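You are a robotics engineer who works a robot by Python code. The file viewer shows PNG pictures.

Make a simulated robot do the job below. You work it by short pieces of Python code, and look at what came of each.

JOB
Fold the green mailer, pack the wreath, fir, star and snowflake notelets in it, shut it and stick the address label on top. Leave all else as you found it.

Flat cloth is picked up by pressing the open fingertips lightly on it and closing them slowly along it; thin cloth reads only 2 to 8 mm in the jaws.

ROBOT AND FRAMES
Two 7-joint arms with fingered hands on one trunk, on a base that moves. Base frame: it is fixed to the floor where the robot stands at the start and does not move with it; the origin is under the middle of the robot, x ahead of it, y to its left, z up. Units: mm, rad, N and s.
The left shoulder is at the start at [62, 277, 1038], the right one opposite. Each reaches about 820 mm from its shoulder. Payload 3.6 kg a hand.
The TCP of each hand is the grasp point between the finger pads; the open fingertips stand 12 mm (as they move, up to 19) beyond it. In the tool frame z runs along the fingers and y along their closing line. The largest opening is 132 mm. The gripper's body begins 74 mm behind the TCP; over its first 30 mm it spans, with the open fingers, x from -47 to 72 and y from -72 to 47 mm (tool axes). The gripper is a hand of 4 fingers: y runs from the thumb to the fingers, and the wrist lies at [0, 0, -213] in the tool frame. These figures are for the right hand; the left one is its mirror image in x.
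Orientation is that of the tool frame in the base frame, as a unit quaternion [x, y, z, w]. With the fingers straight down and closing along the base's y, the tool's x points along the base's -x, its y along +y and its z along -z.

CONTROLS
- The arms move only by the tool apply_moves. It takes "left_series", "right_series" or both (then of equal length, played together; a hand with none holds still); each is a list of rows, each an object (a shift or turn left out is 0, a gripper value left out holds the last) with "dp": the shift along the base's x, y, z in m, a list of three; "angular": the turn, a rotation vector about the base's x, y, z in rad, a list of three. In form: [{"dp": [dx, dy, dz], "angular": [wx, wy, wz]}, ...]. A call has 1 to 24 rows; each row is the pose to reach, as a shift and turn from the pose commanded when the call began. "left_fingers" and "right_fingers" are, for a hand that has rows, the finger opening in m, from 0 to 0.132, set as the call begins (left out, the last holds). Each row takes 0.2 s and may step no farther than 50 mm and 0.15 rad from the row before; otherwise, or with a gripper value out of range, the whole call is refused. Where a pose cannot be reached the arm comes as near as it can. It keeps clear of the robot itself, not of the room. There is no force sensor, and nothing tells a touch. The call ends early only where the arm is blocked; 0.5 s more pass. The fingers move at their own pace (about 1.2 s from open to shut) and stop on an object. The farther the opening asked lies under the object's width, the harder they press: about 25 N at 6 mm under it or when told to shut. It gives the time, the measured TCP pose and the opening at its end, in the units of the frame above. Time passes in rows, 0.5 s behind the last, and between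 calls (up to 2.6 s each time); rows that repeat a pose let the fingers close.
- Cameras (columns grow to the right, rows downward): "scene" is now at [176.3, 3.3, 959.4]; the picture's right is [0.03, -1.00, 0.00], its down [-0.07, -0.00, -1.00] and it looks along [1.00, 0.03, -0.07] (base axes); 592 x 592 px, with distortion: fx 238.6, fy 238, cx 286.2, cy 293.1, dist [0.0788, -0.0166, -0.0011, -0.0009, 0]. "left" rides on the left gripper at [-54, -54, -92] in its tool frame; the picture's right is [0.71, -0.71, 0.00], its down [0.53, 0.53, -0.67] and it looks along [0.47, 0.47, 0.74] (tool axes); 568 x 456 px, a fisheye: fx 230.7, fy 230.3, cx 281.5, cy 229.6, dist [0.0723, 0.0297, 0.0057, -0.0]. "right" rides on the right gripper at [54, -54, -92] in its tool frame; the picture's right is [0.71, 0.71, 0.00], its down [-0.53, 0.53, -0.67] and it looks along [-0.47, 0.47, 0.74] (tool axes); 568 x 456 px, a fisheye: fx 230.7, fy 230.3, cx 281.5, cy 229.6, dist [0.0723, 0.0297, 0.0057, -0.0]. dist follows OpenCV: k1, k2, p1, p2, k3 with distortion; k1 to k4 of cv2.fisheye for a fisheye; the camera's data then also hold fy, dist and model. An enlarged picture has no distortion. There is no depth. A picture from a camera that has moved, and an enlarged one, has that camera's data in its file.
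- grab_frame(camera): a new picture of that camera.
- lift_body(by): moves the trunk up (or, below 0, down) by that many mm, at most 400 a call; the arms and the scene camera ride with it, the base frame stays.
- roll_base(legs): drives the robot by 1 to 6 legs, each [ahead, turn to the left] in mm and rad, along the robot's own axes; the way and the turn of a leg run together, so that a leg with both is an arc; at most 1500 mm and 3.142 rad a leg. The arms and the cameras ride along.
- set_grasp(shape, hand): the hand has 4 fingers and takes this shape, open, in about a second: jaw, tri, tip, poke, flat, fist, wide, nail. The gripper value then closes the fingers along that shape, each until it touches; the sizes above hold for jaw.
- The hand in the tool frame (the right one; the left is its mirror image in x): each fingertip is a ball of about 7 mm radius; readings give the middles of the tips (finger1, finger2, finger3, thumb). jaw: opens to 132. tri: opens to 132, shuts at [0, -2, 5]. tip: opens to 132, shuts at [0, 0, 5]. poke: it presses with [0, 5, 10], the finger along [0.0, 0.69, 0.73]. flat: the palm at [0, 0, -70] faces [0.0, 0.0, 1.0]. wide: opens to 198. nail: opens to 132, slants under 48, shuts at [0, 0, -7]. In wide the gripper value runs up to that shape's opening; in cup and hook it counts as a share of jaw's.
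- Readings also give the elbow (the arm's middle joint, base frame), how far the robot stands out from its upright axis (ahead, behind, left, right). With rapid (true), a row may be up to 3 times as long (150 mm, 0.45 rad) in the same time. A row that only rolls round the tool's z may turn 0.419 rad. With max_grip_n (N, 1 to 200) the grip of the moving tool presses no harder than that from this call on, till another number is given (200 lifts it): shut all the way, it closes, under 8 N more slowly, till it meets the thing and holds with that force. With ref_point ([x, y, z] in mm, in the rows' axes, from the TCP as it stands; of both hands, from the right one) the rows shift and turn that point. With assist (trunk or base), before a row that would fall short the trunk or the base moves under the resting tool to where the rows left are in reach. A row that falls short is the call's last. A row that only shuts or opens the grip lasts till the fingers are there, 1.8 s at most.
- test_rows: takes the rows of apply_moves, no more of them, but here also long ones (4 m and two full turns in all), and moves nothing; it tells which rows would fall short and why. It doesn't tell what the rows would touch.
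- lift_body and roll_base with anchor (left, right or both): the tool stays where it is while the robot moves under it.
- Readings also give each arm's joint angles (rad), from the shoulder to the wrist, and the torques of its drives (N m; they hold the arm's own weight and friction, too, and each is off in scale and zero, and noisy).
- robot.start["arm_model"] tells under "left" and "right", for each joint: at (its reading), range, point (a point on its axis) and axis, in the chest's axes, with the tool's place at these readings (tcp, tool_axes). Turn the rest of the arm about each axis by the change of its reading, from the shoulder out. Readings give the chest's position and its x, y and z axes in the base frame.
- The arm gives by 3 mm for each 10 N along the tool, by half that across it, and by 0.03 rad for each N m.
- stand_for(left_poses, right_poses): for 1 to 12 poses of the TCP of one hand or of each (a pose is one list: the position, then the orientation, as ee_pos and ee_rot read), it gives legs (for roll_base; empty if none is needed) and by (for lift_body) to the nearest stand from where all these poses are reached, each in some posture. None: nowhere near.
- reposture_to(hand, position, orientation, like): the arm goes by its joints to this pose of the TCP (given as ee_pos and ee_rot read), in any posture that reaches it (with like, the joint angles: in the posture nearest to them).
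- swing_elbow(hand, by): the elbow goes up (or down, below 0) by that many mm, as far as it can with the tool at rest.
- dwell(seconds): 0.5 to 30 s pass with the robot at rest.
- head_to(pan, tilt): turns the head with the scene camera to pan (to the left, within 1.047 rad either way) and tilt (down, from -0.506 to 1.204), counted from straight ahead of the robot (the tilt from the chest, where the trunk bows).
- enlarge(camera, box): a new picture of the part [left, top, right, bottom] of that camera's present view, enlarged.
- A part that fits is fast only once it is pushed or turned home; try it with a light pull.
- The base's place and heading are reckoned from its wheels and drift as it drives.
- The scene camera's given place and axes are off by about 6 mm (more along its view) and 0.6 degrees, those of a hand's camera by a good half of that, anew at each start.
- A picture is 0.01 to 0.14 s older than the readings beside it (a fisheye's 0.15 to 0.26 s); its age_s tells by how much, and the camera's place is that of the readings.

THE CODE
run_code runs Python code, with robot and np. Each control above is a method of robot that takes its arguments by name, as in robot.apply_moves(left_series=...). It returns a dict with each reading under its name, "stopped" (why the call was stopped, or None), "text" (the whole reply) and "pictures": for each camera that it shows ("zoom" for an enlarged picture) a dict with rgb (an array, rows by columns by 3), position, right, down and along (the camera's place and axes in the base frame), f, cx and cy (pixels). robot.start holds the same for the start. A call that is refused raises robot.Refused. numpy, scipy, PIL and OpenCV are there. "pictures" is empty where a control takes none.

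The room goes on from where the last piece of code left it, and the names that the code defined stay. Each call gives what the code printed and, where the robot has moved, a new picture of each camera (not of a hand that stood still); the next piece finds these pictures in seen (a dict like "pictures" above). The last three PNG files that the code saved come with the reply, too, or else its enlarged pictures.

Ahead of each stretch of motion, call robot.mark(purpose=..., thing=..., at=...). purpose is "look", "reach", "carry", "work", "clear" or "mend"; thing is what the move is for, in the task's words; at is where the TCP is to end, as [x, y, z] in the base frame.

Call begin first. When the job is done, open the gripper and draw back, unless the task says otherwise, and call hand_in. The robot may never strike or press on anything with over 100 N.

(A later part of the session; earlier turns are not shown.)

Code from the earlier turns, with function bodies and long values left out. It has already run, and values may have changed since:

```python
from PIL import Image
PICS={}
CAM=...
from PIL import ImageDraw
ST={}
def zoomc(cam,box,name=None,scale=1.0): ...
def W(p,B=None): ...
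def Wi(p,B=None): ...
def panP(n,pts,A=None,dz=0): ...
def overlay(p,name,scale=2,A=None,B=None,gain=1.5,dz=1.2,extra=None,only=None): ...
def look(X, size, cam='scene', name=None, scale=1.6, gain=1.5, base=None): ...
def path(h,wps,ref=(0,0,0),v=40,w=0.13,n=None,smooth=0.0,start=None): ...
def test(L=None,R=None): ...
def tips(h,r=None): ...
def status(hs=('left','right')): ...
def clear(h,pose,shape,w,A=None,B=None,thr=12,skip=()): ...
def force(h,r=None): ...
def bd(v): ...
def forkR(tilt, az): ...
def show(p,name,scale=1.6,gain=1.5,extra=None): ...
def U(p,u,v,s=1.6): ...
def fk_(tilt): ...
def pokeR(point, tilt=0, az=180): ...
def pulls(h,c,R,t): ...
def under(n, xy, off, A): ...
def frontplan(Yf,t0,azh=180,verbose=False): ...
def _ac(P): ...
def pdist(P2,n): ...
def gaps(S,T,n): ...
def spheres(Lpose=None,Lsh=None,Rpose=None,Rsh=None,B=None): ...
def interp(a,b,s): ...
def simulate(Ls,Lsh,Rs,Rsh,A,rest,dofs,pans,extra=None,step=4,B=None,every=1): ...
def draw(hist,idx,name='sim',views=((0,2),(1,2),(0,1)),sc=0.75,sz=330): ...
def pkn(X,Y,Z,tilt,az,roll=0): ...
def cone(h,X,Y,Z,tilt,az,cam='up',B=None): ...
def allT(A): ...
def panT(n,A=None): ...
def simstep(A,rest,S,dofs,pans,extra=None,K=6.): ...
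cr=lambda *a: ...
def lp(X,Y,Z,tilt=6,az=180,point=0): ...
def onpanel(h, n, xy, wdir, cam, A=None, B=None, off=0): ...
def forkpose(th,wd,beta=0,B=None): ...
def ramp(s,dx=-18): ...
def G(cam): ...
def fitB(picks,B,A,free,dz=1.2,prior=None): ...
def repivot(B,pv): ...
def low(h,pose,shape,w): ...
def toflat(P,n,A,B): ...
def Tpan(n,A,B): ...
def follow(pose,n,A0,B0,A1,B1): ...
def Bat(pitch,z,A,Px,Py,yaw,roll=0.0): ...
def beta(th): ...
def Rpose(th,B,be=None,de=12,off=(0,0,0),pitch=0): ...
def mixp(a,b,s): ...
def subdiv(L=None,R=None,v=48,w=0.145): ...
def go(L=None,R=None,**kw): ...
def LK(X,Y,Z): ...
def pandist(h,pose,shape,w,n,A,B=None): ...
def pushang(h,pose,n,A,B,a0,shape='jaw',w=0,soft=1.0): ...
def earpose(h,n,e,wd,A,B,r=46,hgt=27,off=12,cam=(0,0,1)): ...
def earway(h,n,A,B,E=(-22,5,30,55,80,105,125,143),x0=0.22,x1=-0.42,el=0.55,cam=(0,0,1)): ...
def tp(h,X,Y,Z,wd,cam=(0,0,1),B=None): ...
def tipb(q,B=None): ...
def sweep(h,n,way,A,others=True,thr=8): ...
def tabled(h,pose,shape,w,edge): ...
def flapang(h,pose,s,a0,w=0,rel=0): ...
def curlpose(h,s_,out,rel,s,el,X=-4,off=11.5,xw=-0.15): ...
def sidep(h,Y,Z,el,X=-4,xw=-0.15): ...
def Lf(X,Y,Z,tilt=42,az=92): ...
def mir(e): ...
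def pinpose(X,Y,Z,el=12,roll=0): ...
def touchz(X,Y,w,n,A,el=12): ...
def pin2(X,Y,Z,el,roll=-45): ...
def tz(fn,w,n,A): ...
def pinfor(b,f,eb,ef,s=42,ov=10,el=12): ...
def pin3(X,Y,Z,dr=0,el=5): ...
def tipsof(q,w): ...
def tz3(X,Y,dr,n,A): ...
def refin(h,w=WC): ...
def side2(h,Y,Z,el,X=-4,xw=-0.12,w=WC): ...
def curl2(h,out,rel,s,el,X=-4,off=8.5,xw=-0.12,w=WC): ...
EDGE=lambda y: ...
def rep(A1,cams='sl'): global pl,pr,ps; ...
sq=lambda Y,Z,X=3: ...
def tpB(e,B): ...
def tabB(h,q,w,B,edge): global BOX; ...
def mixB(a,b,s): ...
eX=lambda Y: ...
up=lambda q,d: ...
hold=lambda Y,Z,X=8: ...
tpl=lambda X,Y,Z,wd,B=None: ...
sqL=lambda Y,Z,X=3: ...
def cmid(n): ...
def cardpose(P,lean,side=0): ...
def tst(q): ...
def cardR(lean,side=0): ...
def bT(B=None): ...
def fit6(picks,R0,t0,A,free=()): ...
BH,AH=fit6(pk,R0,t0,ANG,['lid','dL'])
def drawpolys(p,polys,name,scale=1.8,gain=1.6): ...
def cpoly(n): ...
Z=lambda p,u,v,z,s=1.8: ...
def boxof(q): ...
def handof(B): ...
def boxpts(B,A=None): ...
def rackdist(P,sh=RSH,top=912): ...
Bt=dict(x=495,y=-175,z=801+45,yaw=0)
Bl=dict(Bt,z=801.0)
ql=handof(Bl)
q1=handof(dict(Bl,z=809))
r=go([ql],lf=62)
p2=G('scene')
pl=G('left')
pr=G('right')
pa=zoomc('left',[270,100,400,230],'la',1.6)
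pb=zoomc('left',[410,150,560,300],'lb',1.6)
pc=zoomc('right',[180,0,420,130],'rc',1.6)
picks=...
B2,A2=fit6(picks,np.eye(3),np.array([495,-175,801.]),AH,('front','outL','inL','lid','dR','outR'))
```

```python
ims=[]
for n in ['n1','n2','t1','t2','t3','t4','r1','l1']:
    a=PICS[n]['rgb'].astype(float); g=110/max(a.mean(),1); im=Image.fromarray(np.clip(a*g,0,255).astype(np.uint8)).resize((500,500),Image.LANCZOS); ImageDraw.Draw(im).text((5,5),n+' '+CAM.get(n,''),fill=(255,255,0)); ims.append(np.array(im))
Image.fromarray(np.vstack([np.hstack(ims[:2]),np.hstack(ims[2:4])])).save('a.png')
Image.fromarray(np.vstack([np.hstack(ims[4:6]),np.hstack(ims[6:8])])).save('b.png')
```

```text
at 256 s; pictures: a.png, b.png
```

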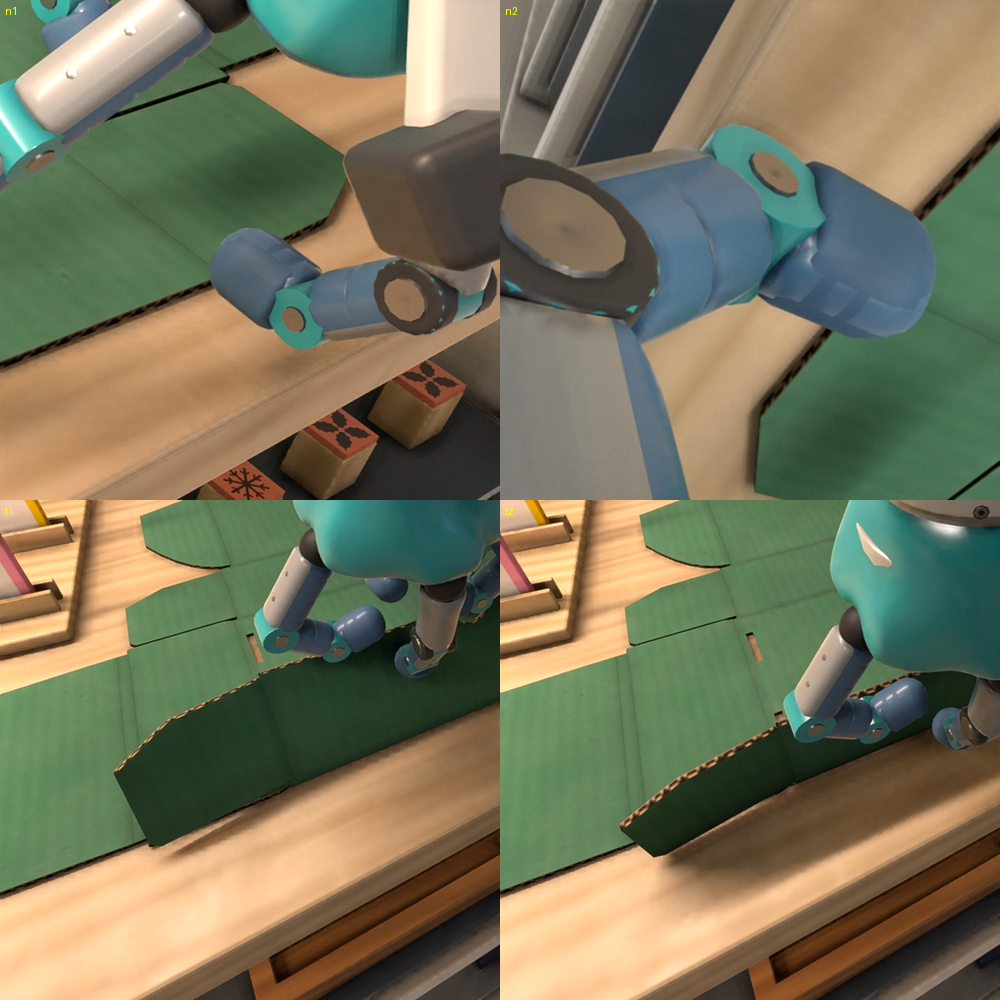

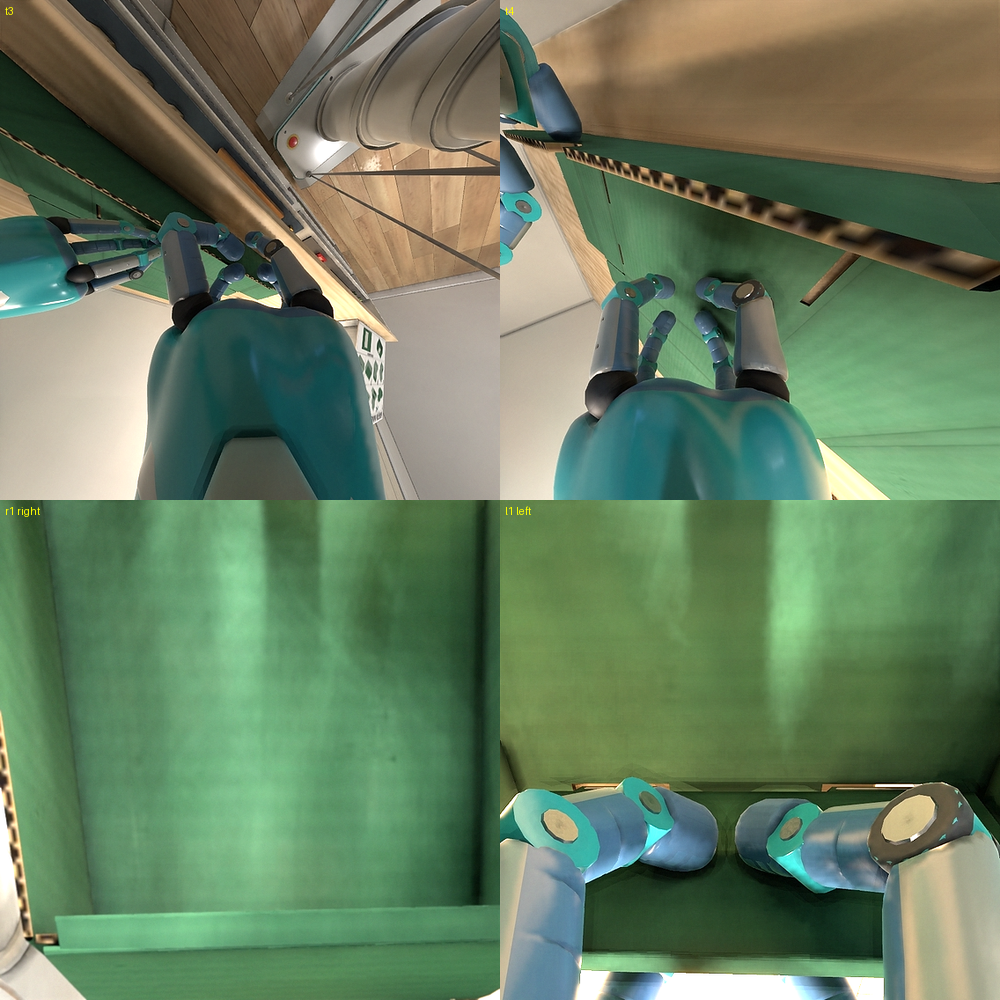

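```python
BOX=dict(x=493.5,y=-173.3,z=801.0,yaw=-0.02); ANG=dict(AH); ANG['lid']=7.5
qs=sqL(109.5,24)
q0=ST['cmd_left'][:2]
qmid=mixp(q0,qs,0.5); qmid=(qmid[0]+np.array([0,0,2.]),qmid[1])
PL=path('left',[qmid,qs],v=20,w=0.12,smooth=0.6)
for q in PL: print(tipb(q).round(),{k:v for k,v in clear('left',q,'jaw',44,thr=12).items() if k.split(':')[1] in('body','cam') or k.split(':')[0] in ('base','back','front','lid','dL')})
test(PL)
```

```text
[ 30. 109.  45.] {}
[ 26. 109.  43.] {}
[ 22. 109.  40.] {}
[ 18. 109.  37.] {}
[ 15. 109.  34.] {}
[ 11. 109.  31.] {}
[  7. 109.  27.] {}
[  3. 109.  24.] {}
8 rows: every row is in reach
at 256 s; pictures: scene
```

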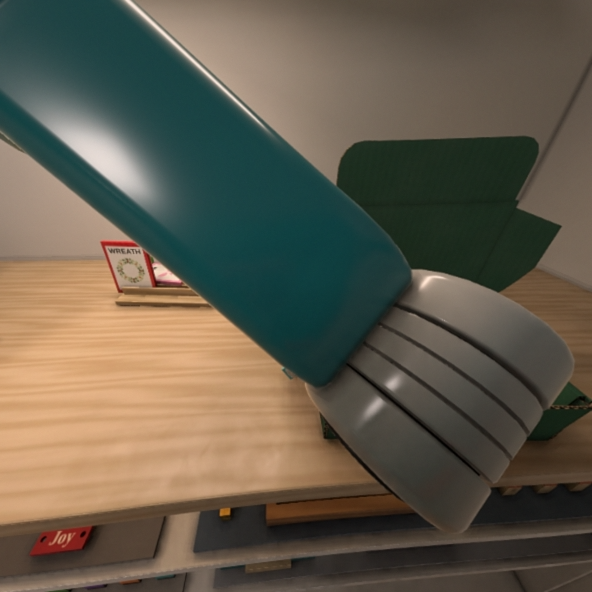

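```python
robot.mark(purpose='mend',thing='left inner wall of the green mailer',at=qs[0].round().tolist())
r=go(PL)
p2=G('scene'); pl=G('left')
overlay(dict(p2,rgb=p2['rgb'].astype(float)),'s',1.8,only=['base','back','front','lid','outL','outR','dL','dR','tuck'])
overlay(dict(pl,rgb=pl['rgb'].astype(float)),'l',1.6,gain=2,only=['base','back','front','lid','inL','outR','dL','dR','tuck'])
```

```text
8 rows: every row is in reach
left pos [498.4, -63.9, 830.7] err [-0.04  -0.023  0.706] rot err [-0.006, 0.007, 0.001] w 62.7 elbow [446.5, 211.7, 1133.3] 
   q [1.438, 0.126, -1.557, 1.351, -1.758, 1.269, -0.834] tau [14.18, 1.92, 3.12, 0.31, -0.13, -0.08, 0.04] 
   tips tool [[-37.8, -0.6, 6.4], [-0.1, 38.5, 4.7], [38.6, 0.1, 5.7], [-0.3, -38.5, 4.8]] 
   tips box [[29.3, 82.3, 24.6], [30.1, 136.6, 26.0], [-24.3, 136.8, 22.7], [-24.0, 82.0, 23.9]]
t 258.3 chest [109.2, -0.3, 1182.5] stopped None
at 258 s; pictures: scene, left, s.png, l.png
```

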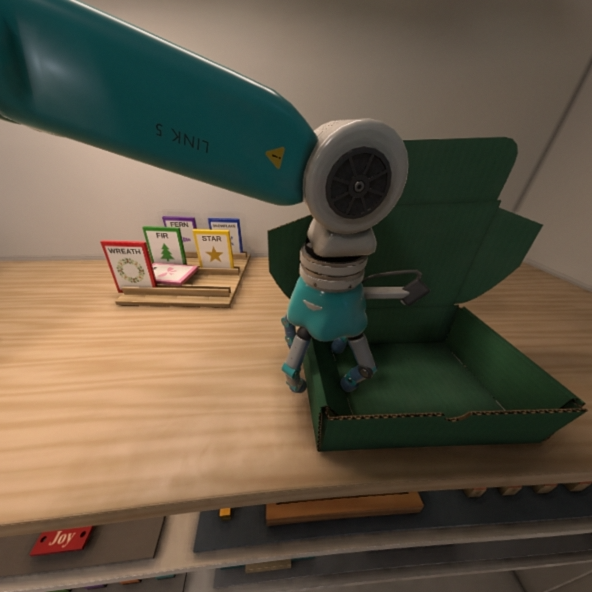

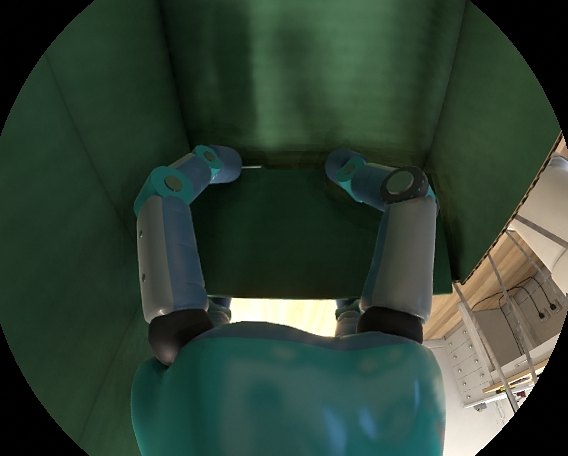

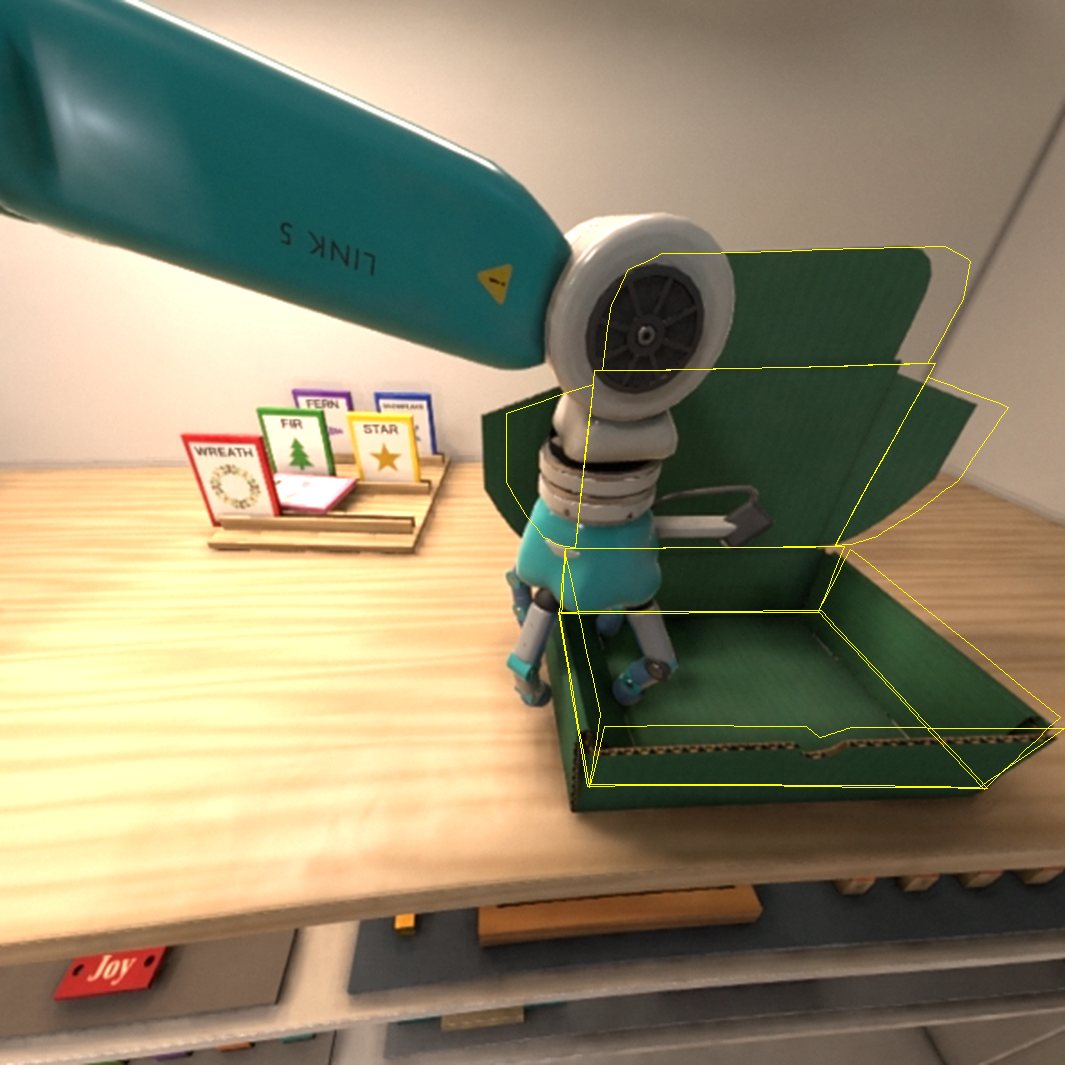

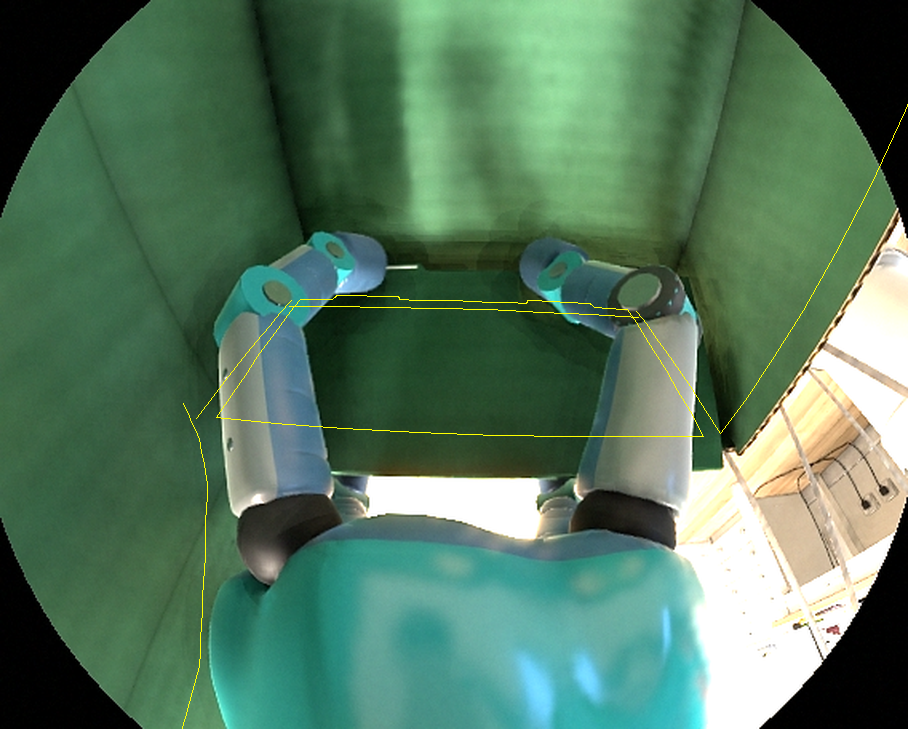

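```python
picks=[(p2,572,811,1.8,'base',(-73,114),-1),(p2,977,794,1.8,'base',(-73,-114),-1),(p2,977,405,1.8,'dR',(249.5,-158),0),(p2,482,414,1.8,'dL',(249.5,158),0),(p2,810,757,1.8,'front',(-125,0),0),(p2,1060,736,1.8,'front',(-135.7,-110.5),0),(p2,900,361,1.8,'lid',(276,-102.8),0),
(pl,738,450,1.6,'front',(-135.7,110.5),0),(pl,722,470,1.6,'inL',(-68,185),-1.2),(pl,420,266,1.6,'inL',(25,250.3),-1.2)]
B2,A2=fitB(picks,BOX,ANG,['x','y','yaw','lid','outL','inL','front'])
overlay(dict(p2,rgb=p2['rgb'].astype(float)),'s',1.8,A=A2,B=B2,only=['base','back','front','lid','outL','outR','dL','dR','tuck','inL','inR'])
overlay(dict(pl,rgb=pl['rgb'].astype(float)),'l',1.6,A=A2,B=B2,gain=2,only=['base','back','front','lid','inL','outR','dL','dR','tuck'])
print(Wi(tips('left'),B2))
pz=look(W([0,-105,10],B2),130,'scene','rt',1.6,gain=3)
```

```text
{'x': 486.5, 'y': -161.0, 'yaw': 0.0197, 'lid': 4.2, 'outL': 84.7, 'inL': 62.2, 'front': 84.5} res mm [0.9 1.8 1.6 1.3 1.7 1.9 1.1 0.6 2.5 0.3]
[[ 39.274  68.706  24.604]
 [ 42.262 122.947  25.995]
 [-12.117 125.214  22.667]
 [-14.034  70.454  23.928]]
at 258 s; pictures: s.png, l.png, rt.png
```

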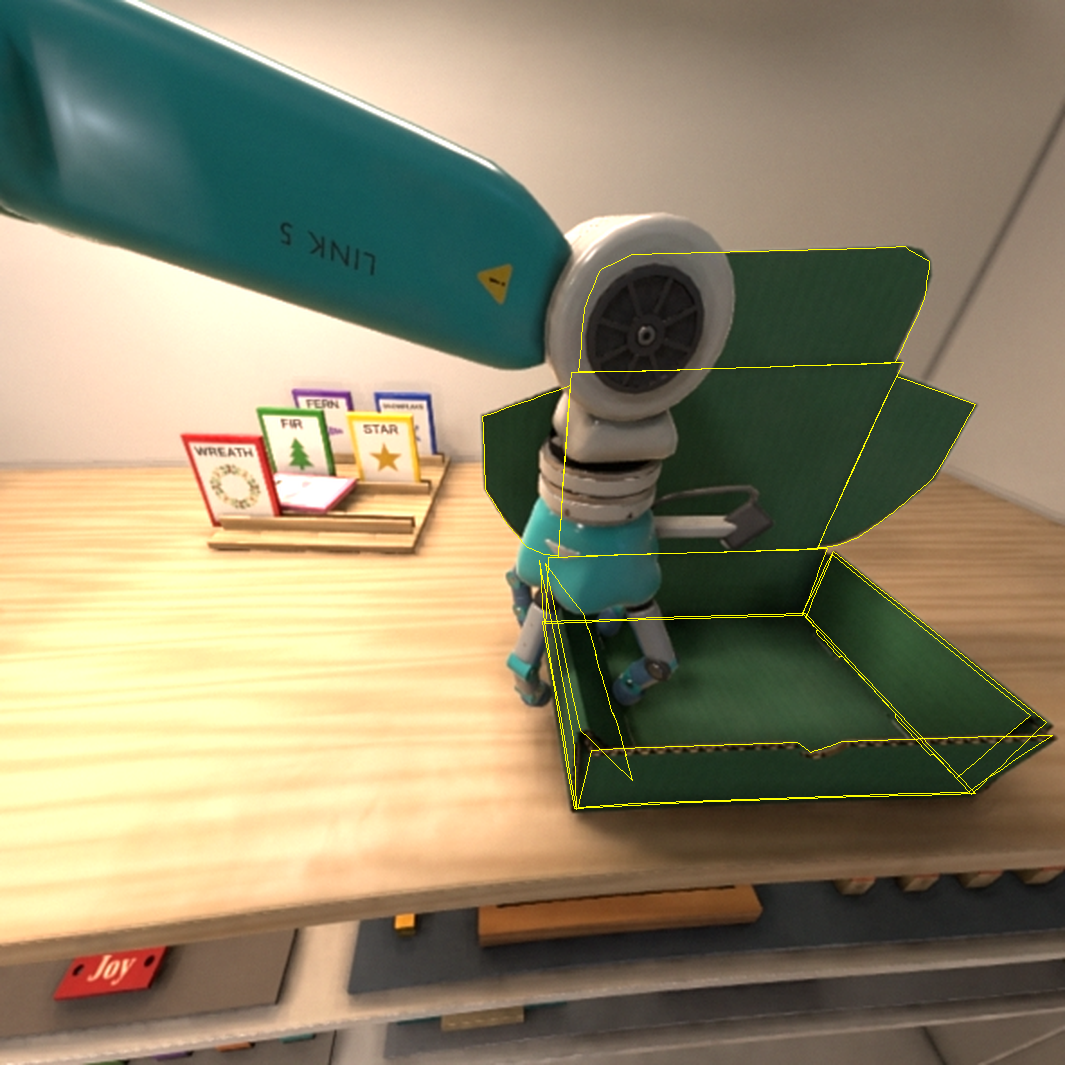

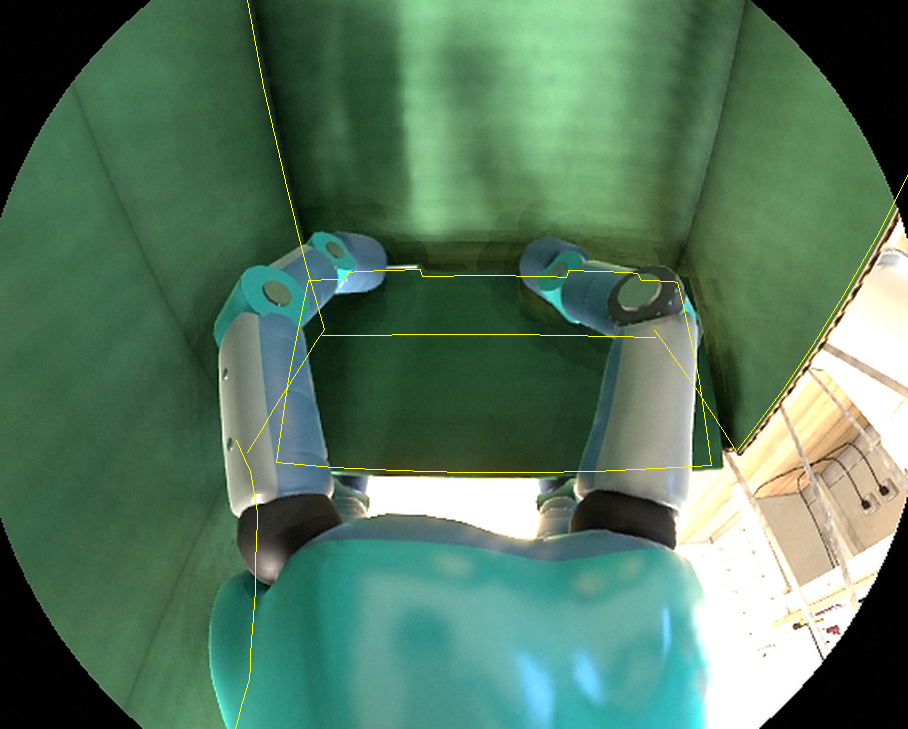

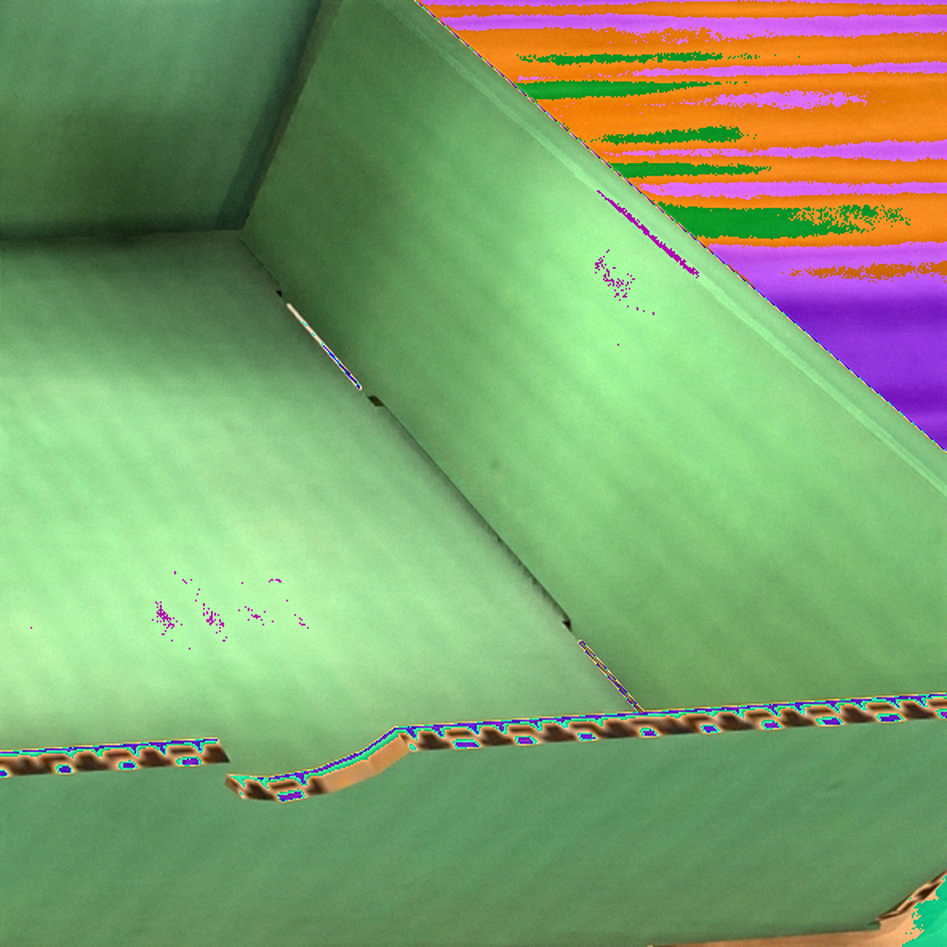

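```python
robot.mark(purpose='work',thing='left inner wall of the green mailer',at=qs[0].round().tolist())
r=go([qs],lf=0,max_grip_n=24)
print(force('left').round(1))
p2=G('scene'); pl=G('left')
Bq=dict(x=484,y=-173,z=801.,yaw=-0.02)
overlay(dict(p2,rgb=p2['rgb'].astype(float)),'s',1.8,B=Bq,only=['base','back','front','lid','outL','outR','dL','dR','tuck','inL','inR'])
pa=zoomc('left',[170,110,410,350],'la',1.6); show(pa,'a',1.6,gain=2.2)
```

```text
1 rows: every row is in reach
left pos [498.2, -64.0, 830.8] err [-0.24  -0.123  0.806] rot err [-0.006, 0.003, 0.002] w 57.2 elbow [449.3, 208.7, 1131.5] 
   q [1.438, 0.126, -1.557, 1.353, -1.759, 1.269, -0.833] tau [14.62, 2.84, 3.5, 0.12, -0.12, -0.19, 0.0] 
   tips tool [[-32.5, -0.1, 5.4], [0.0, 35.5, 5.8], [30.6, 0.4, 5.7], [-0.3, -38.6, 5.3]] 
   tips box [[25.7, 86.3, 25.6], [27.8, 134.5, 25.0], [-18.6, 131.2, 23.0], [-24.2, 81.8, 23.4]]
t 259.1 chest [109.2, -0.2, 1182.5] stopped None
[-1.   0.8  6.2]
at 259 s; pictures: scene, left, s.png, a.png
```

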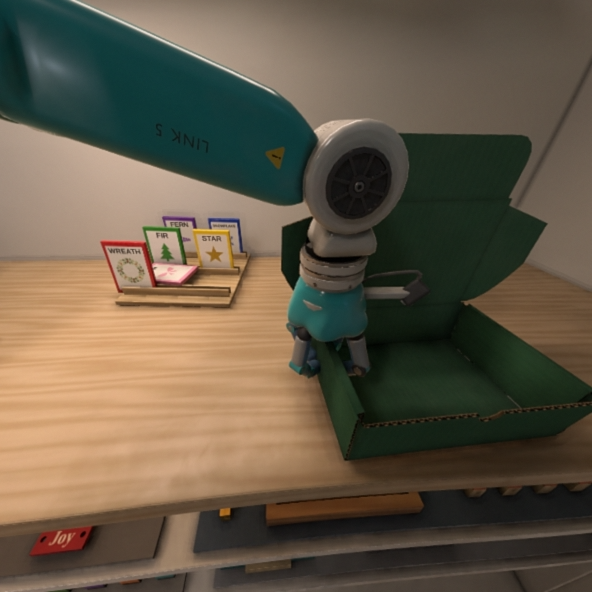

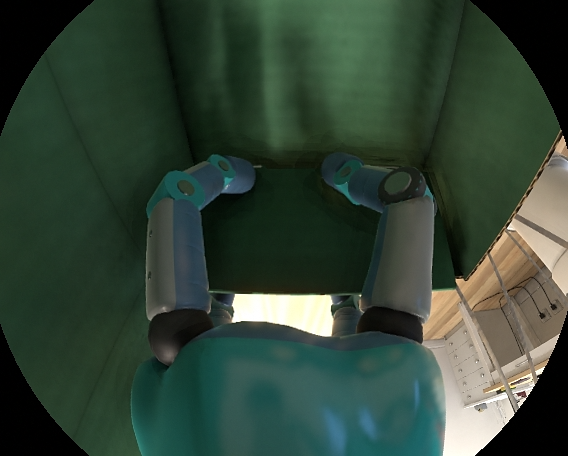

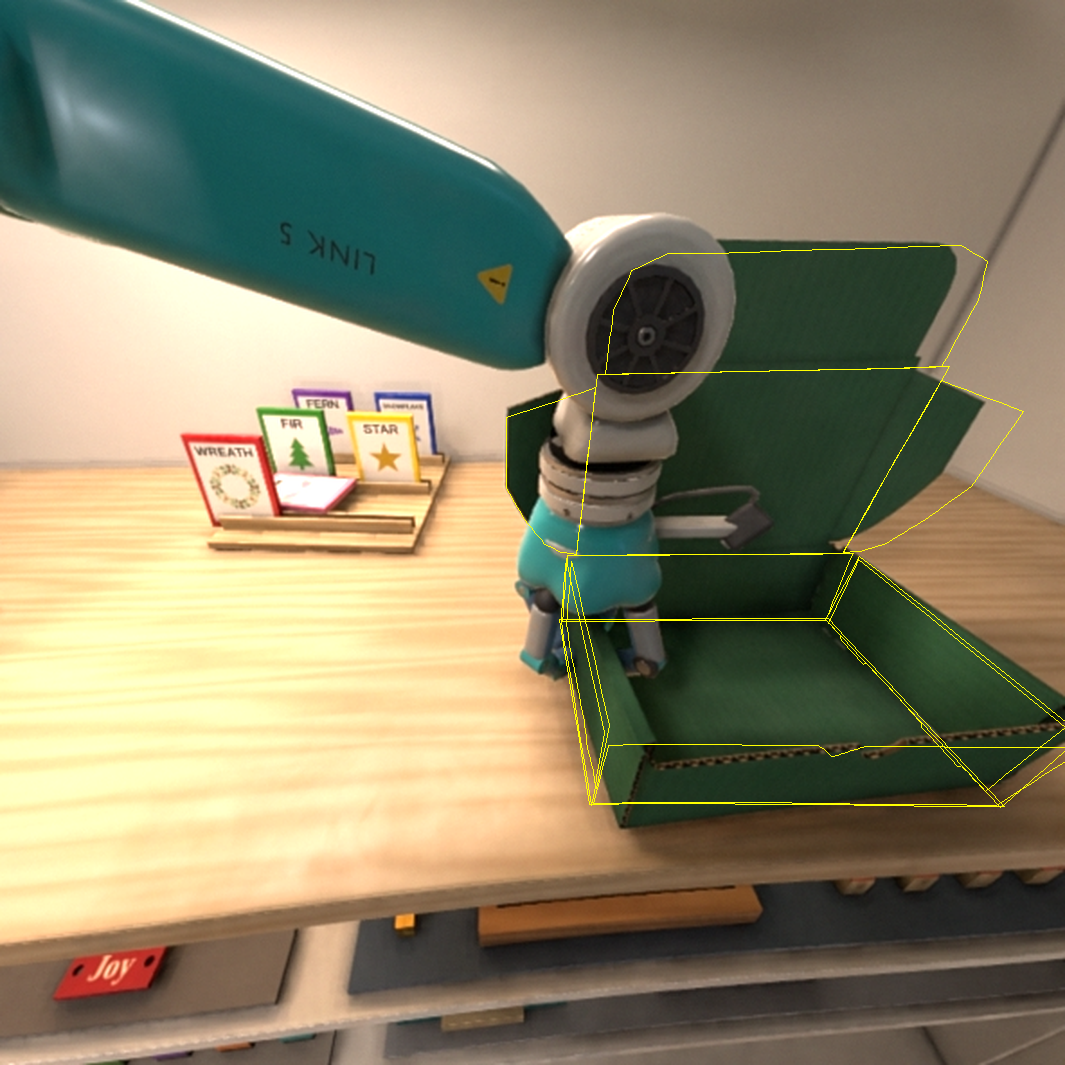

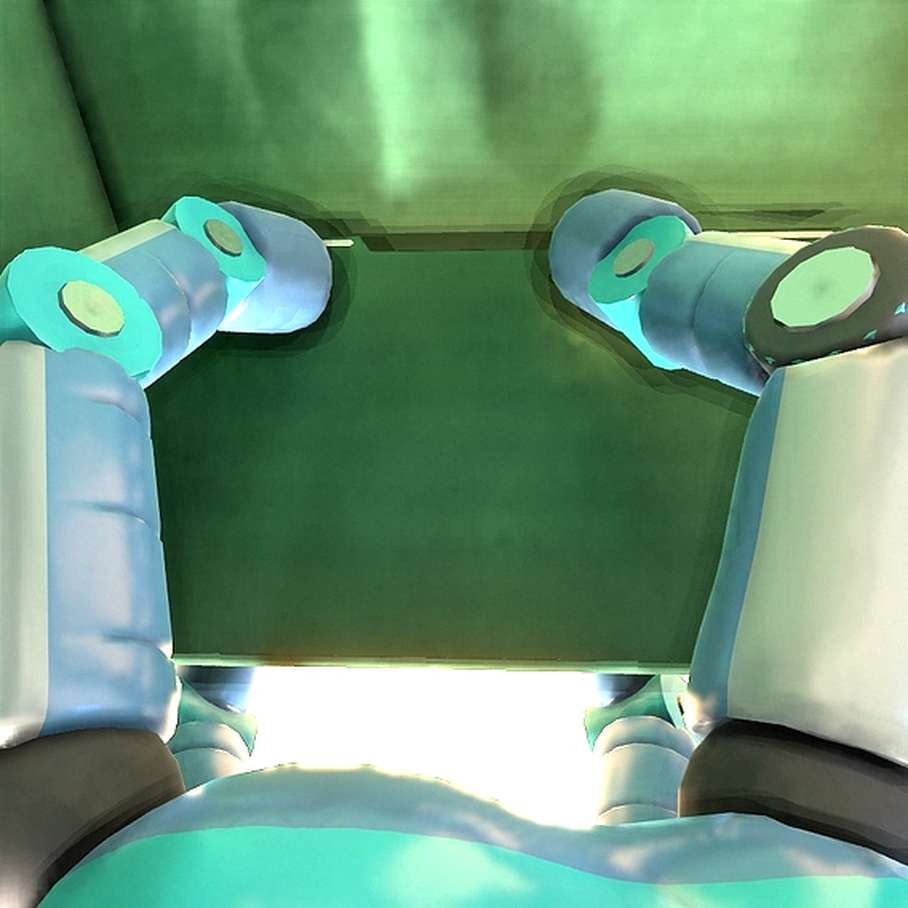

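```python
r=robot.dwell(seconds=0.5); ST['r']=r; status(['left']); print(force('left').round(1))
p2=G('scene'); pl=G('left')
show(p2,'s',1.8); show(pl,'l',1.6,gain=2)
pa=zoomc('left',[170,110,410,350],'la',1.6); show(pa,'a',1.6,gain=2.2)
```

```text
left pos [498.4, -63.9, 830.4] err [-0.04  -0.023  0.406] rot err [-0.004, 0.002, 0.002] w 33.3 elbow [449.3, 208.7, 1131.5] 
   q [1.44, 0.124, -1.559, 1.351, -1.759, 1.271, -0.833] tau [14.98, 2.02, 3.55, -0.12, -0.11, -0.17, 0.02] 
   tips tool [[-13.2, 0.0, 1.4], [-0.4, 13.0, -0.3], [10.3, 0.4, 0.3], [-0.8, -17.4, 0.7]] 
   tips box [[12.1, 100.2, 28.5], [12.1, 118.4, 30.1], [-4.3, 117.0, 28.7], [-9.0, 96.6, 28.2]]
t 259.9 chest [109.3, -0.2, 1182.5] stopped None
[-1.   0.8  5.9]
at 260 s; pictures: scene, left, s.png, l.png, a.png
```

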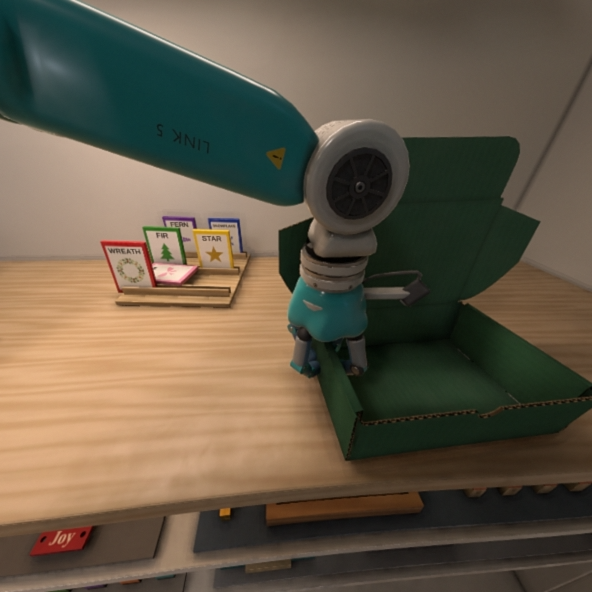

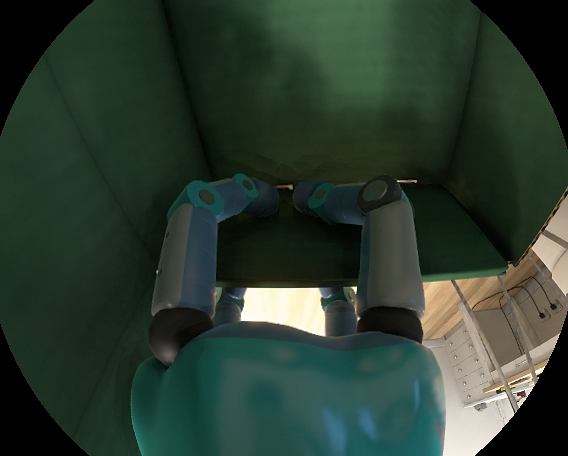

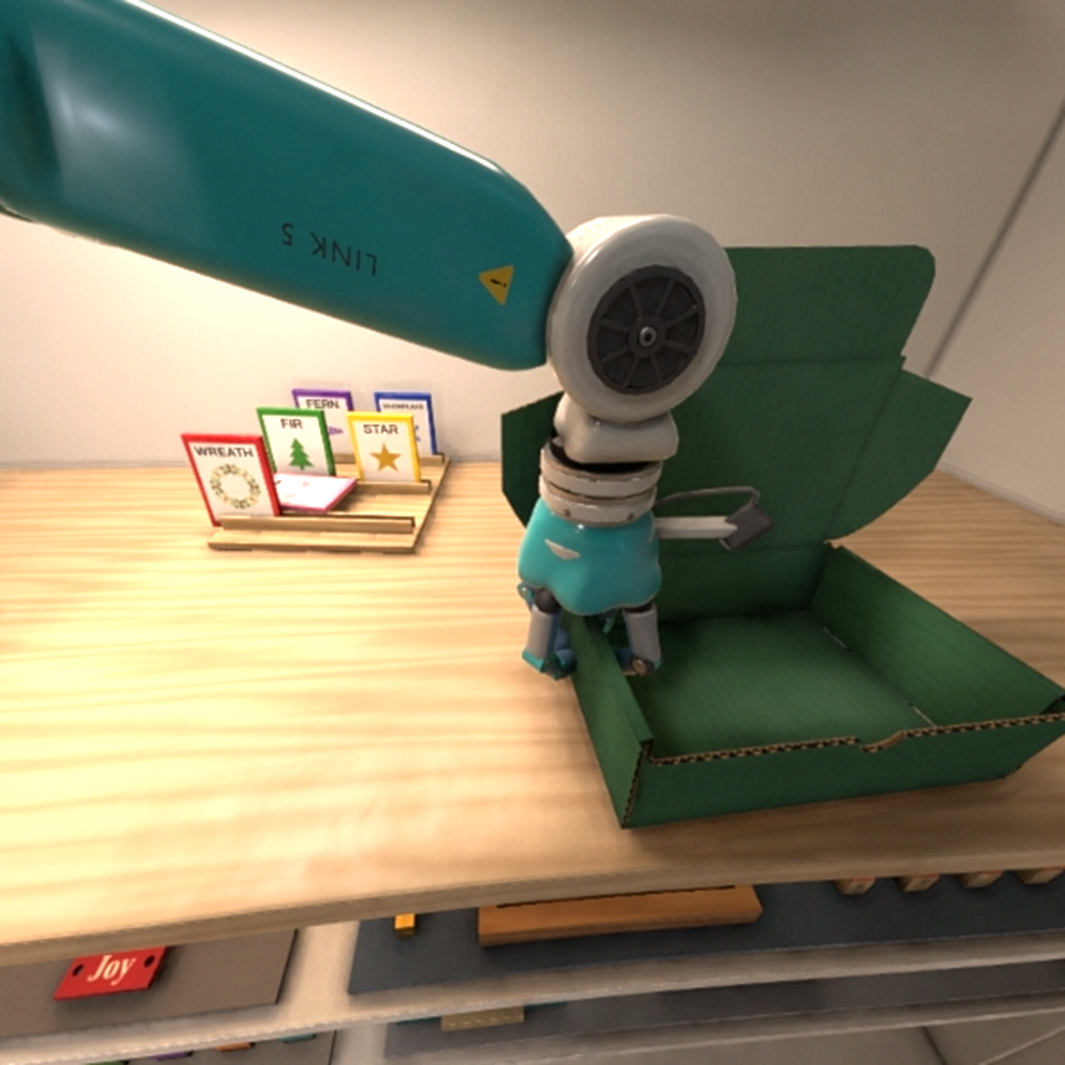

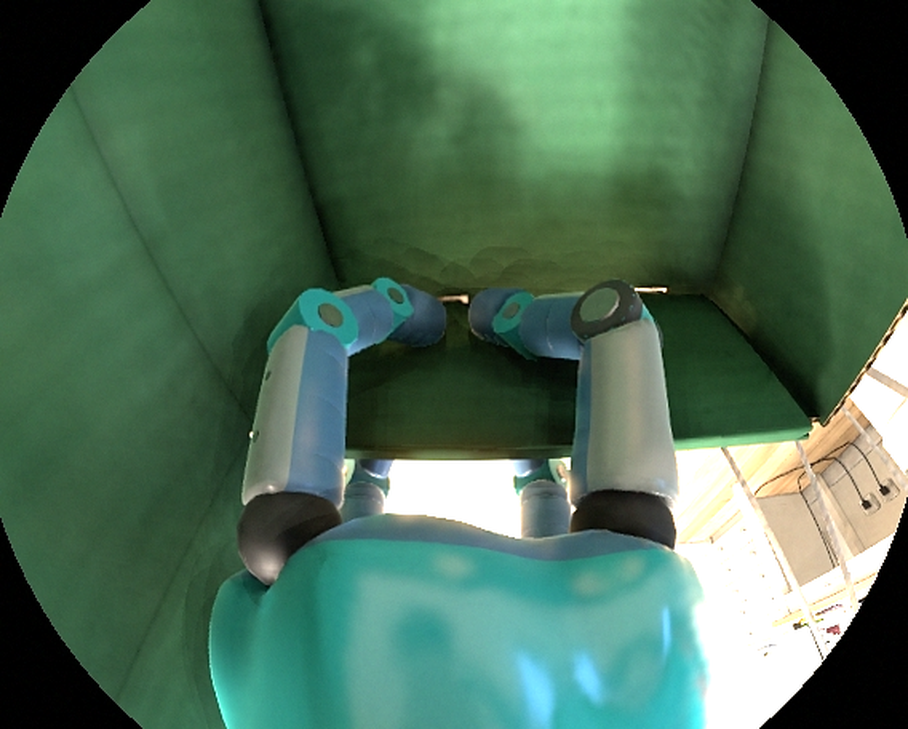

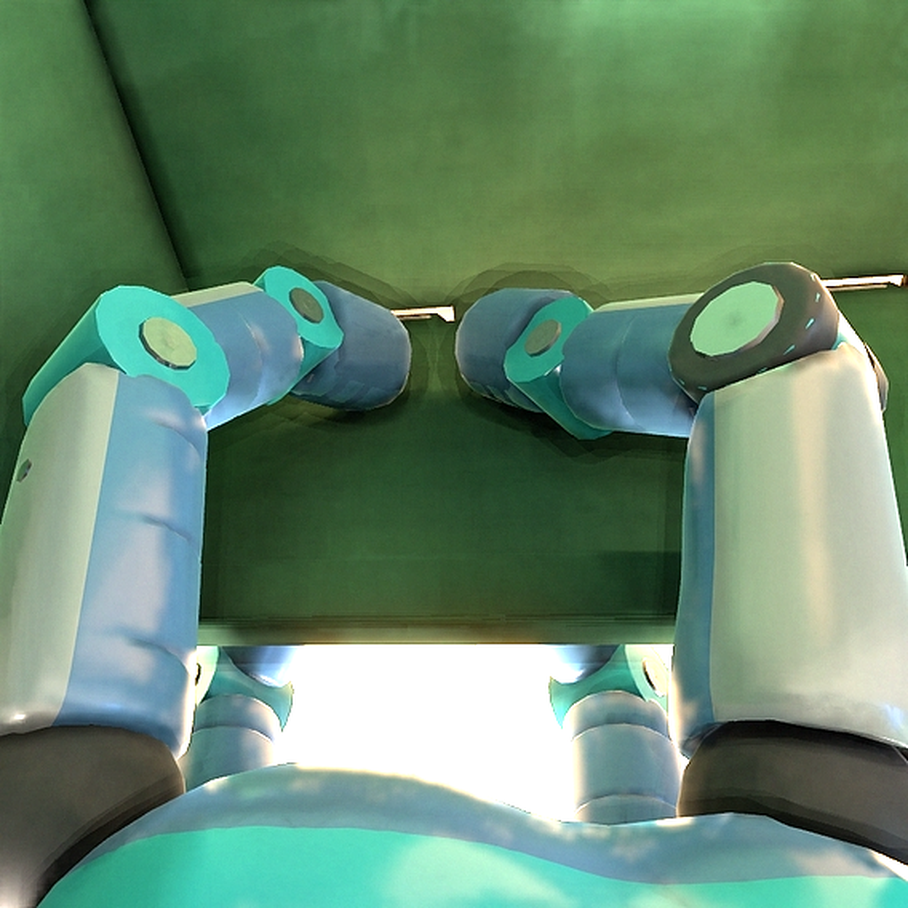

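```python
qd=(qs[0]+np.array([0,0,-10.]),qs[1])
robot.mark(purpose='work',thing='left inner wall of the green mailer',at=qd[0].round().tolist())
r=go(path('left',[qd],v=3.4)); print(force('left').round(1))
p2=G('scene'); pl=G('left')
show(pl,'l',1.6,gain=2)
pa=zoomc('left',[360,150,440,230],'la',1.6); show(pa,'a',1.6,gain=2.2)
pz=look([480,-120,830],260,'scene','rt',1.8,gain=1.9)
```

```text
3 rows: every row is in reach
left pos [498.1, -65.4, 825.8] err [-0.34  -1.523  5.806] rot err [-0.007, 0.001, 0.003] w 32.6 elbow [446.1, 210.9, 1129.0] 
   q [1.431, 0.117, -1.566, 1.339, -1.77, 1.258, -0.834] tau [11.66, 1.56, 1.39, -0.4, -0.28, -0.84, 0.01] 
   tips tool [[-13.2, 0.0, 1.4], [-0.4, 13.0, -0.3], [10.3, 0.4, 0.3], [-0.9, -15.3, 1.1]] 
   tips box [[11.9, 98.7, 23.9], [11.9, 116.9, 25.5], [-4.6, 115.5, 24.1], [-7.6, 96.5, 23.3]]
t 261.0 chest [109.0, 0.4, 1181.6] stopped None
[-2.5  3.9 16.7]
at 261 s; pictures: scene, left, l.png, a.png, rt.png
```

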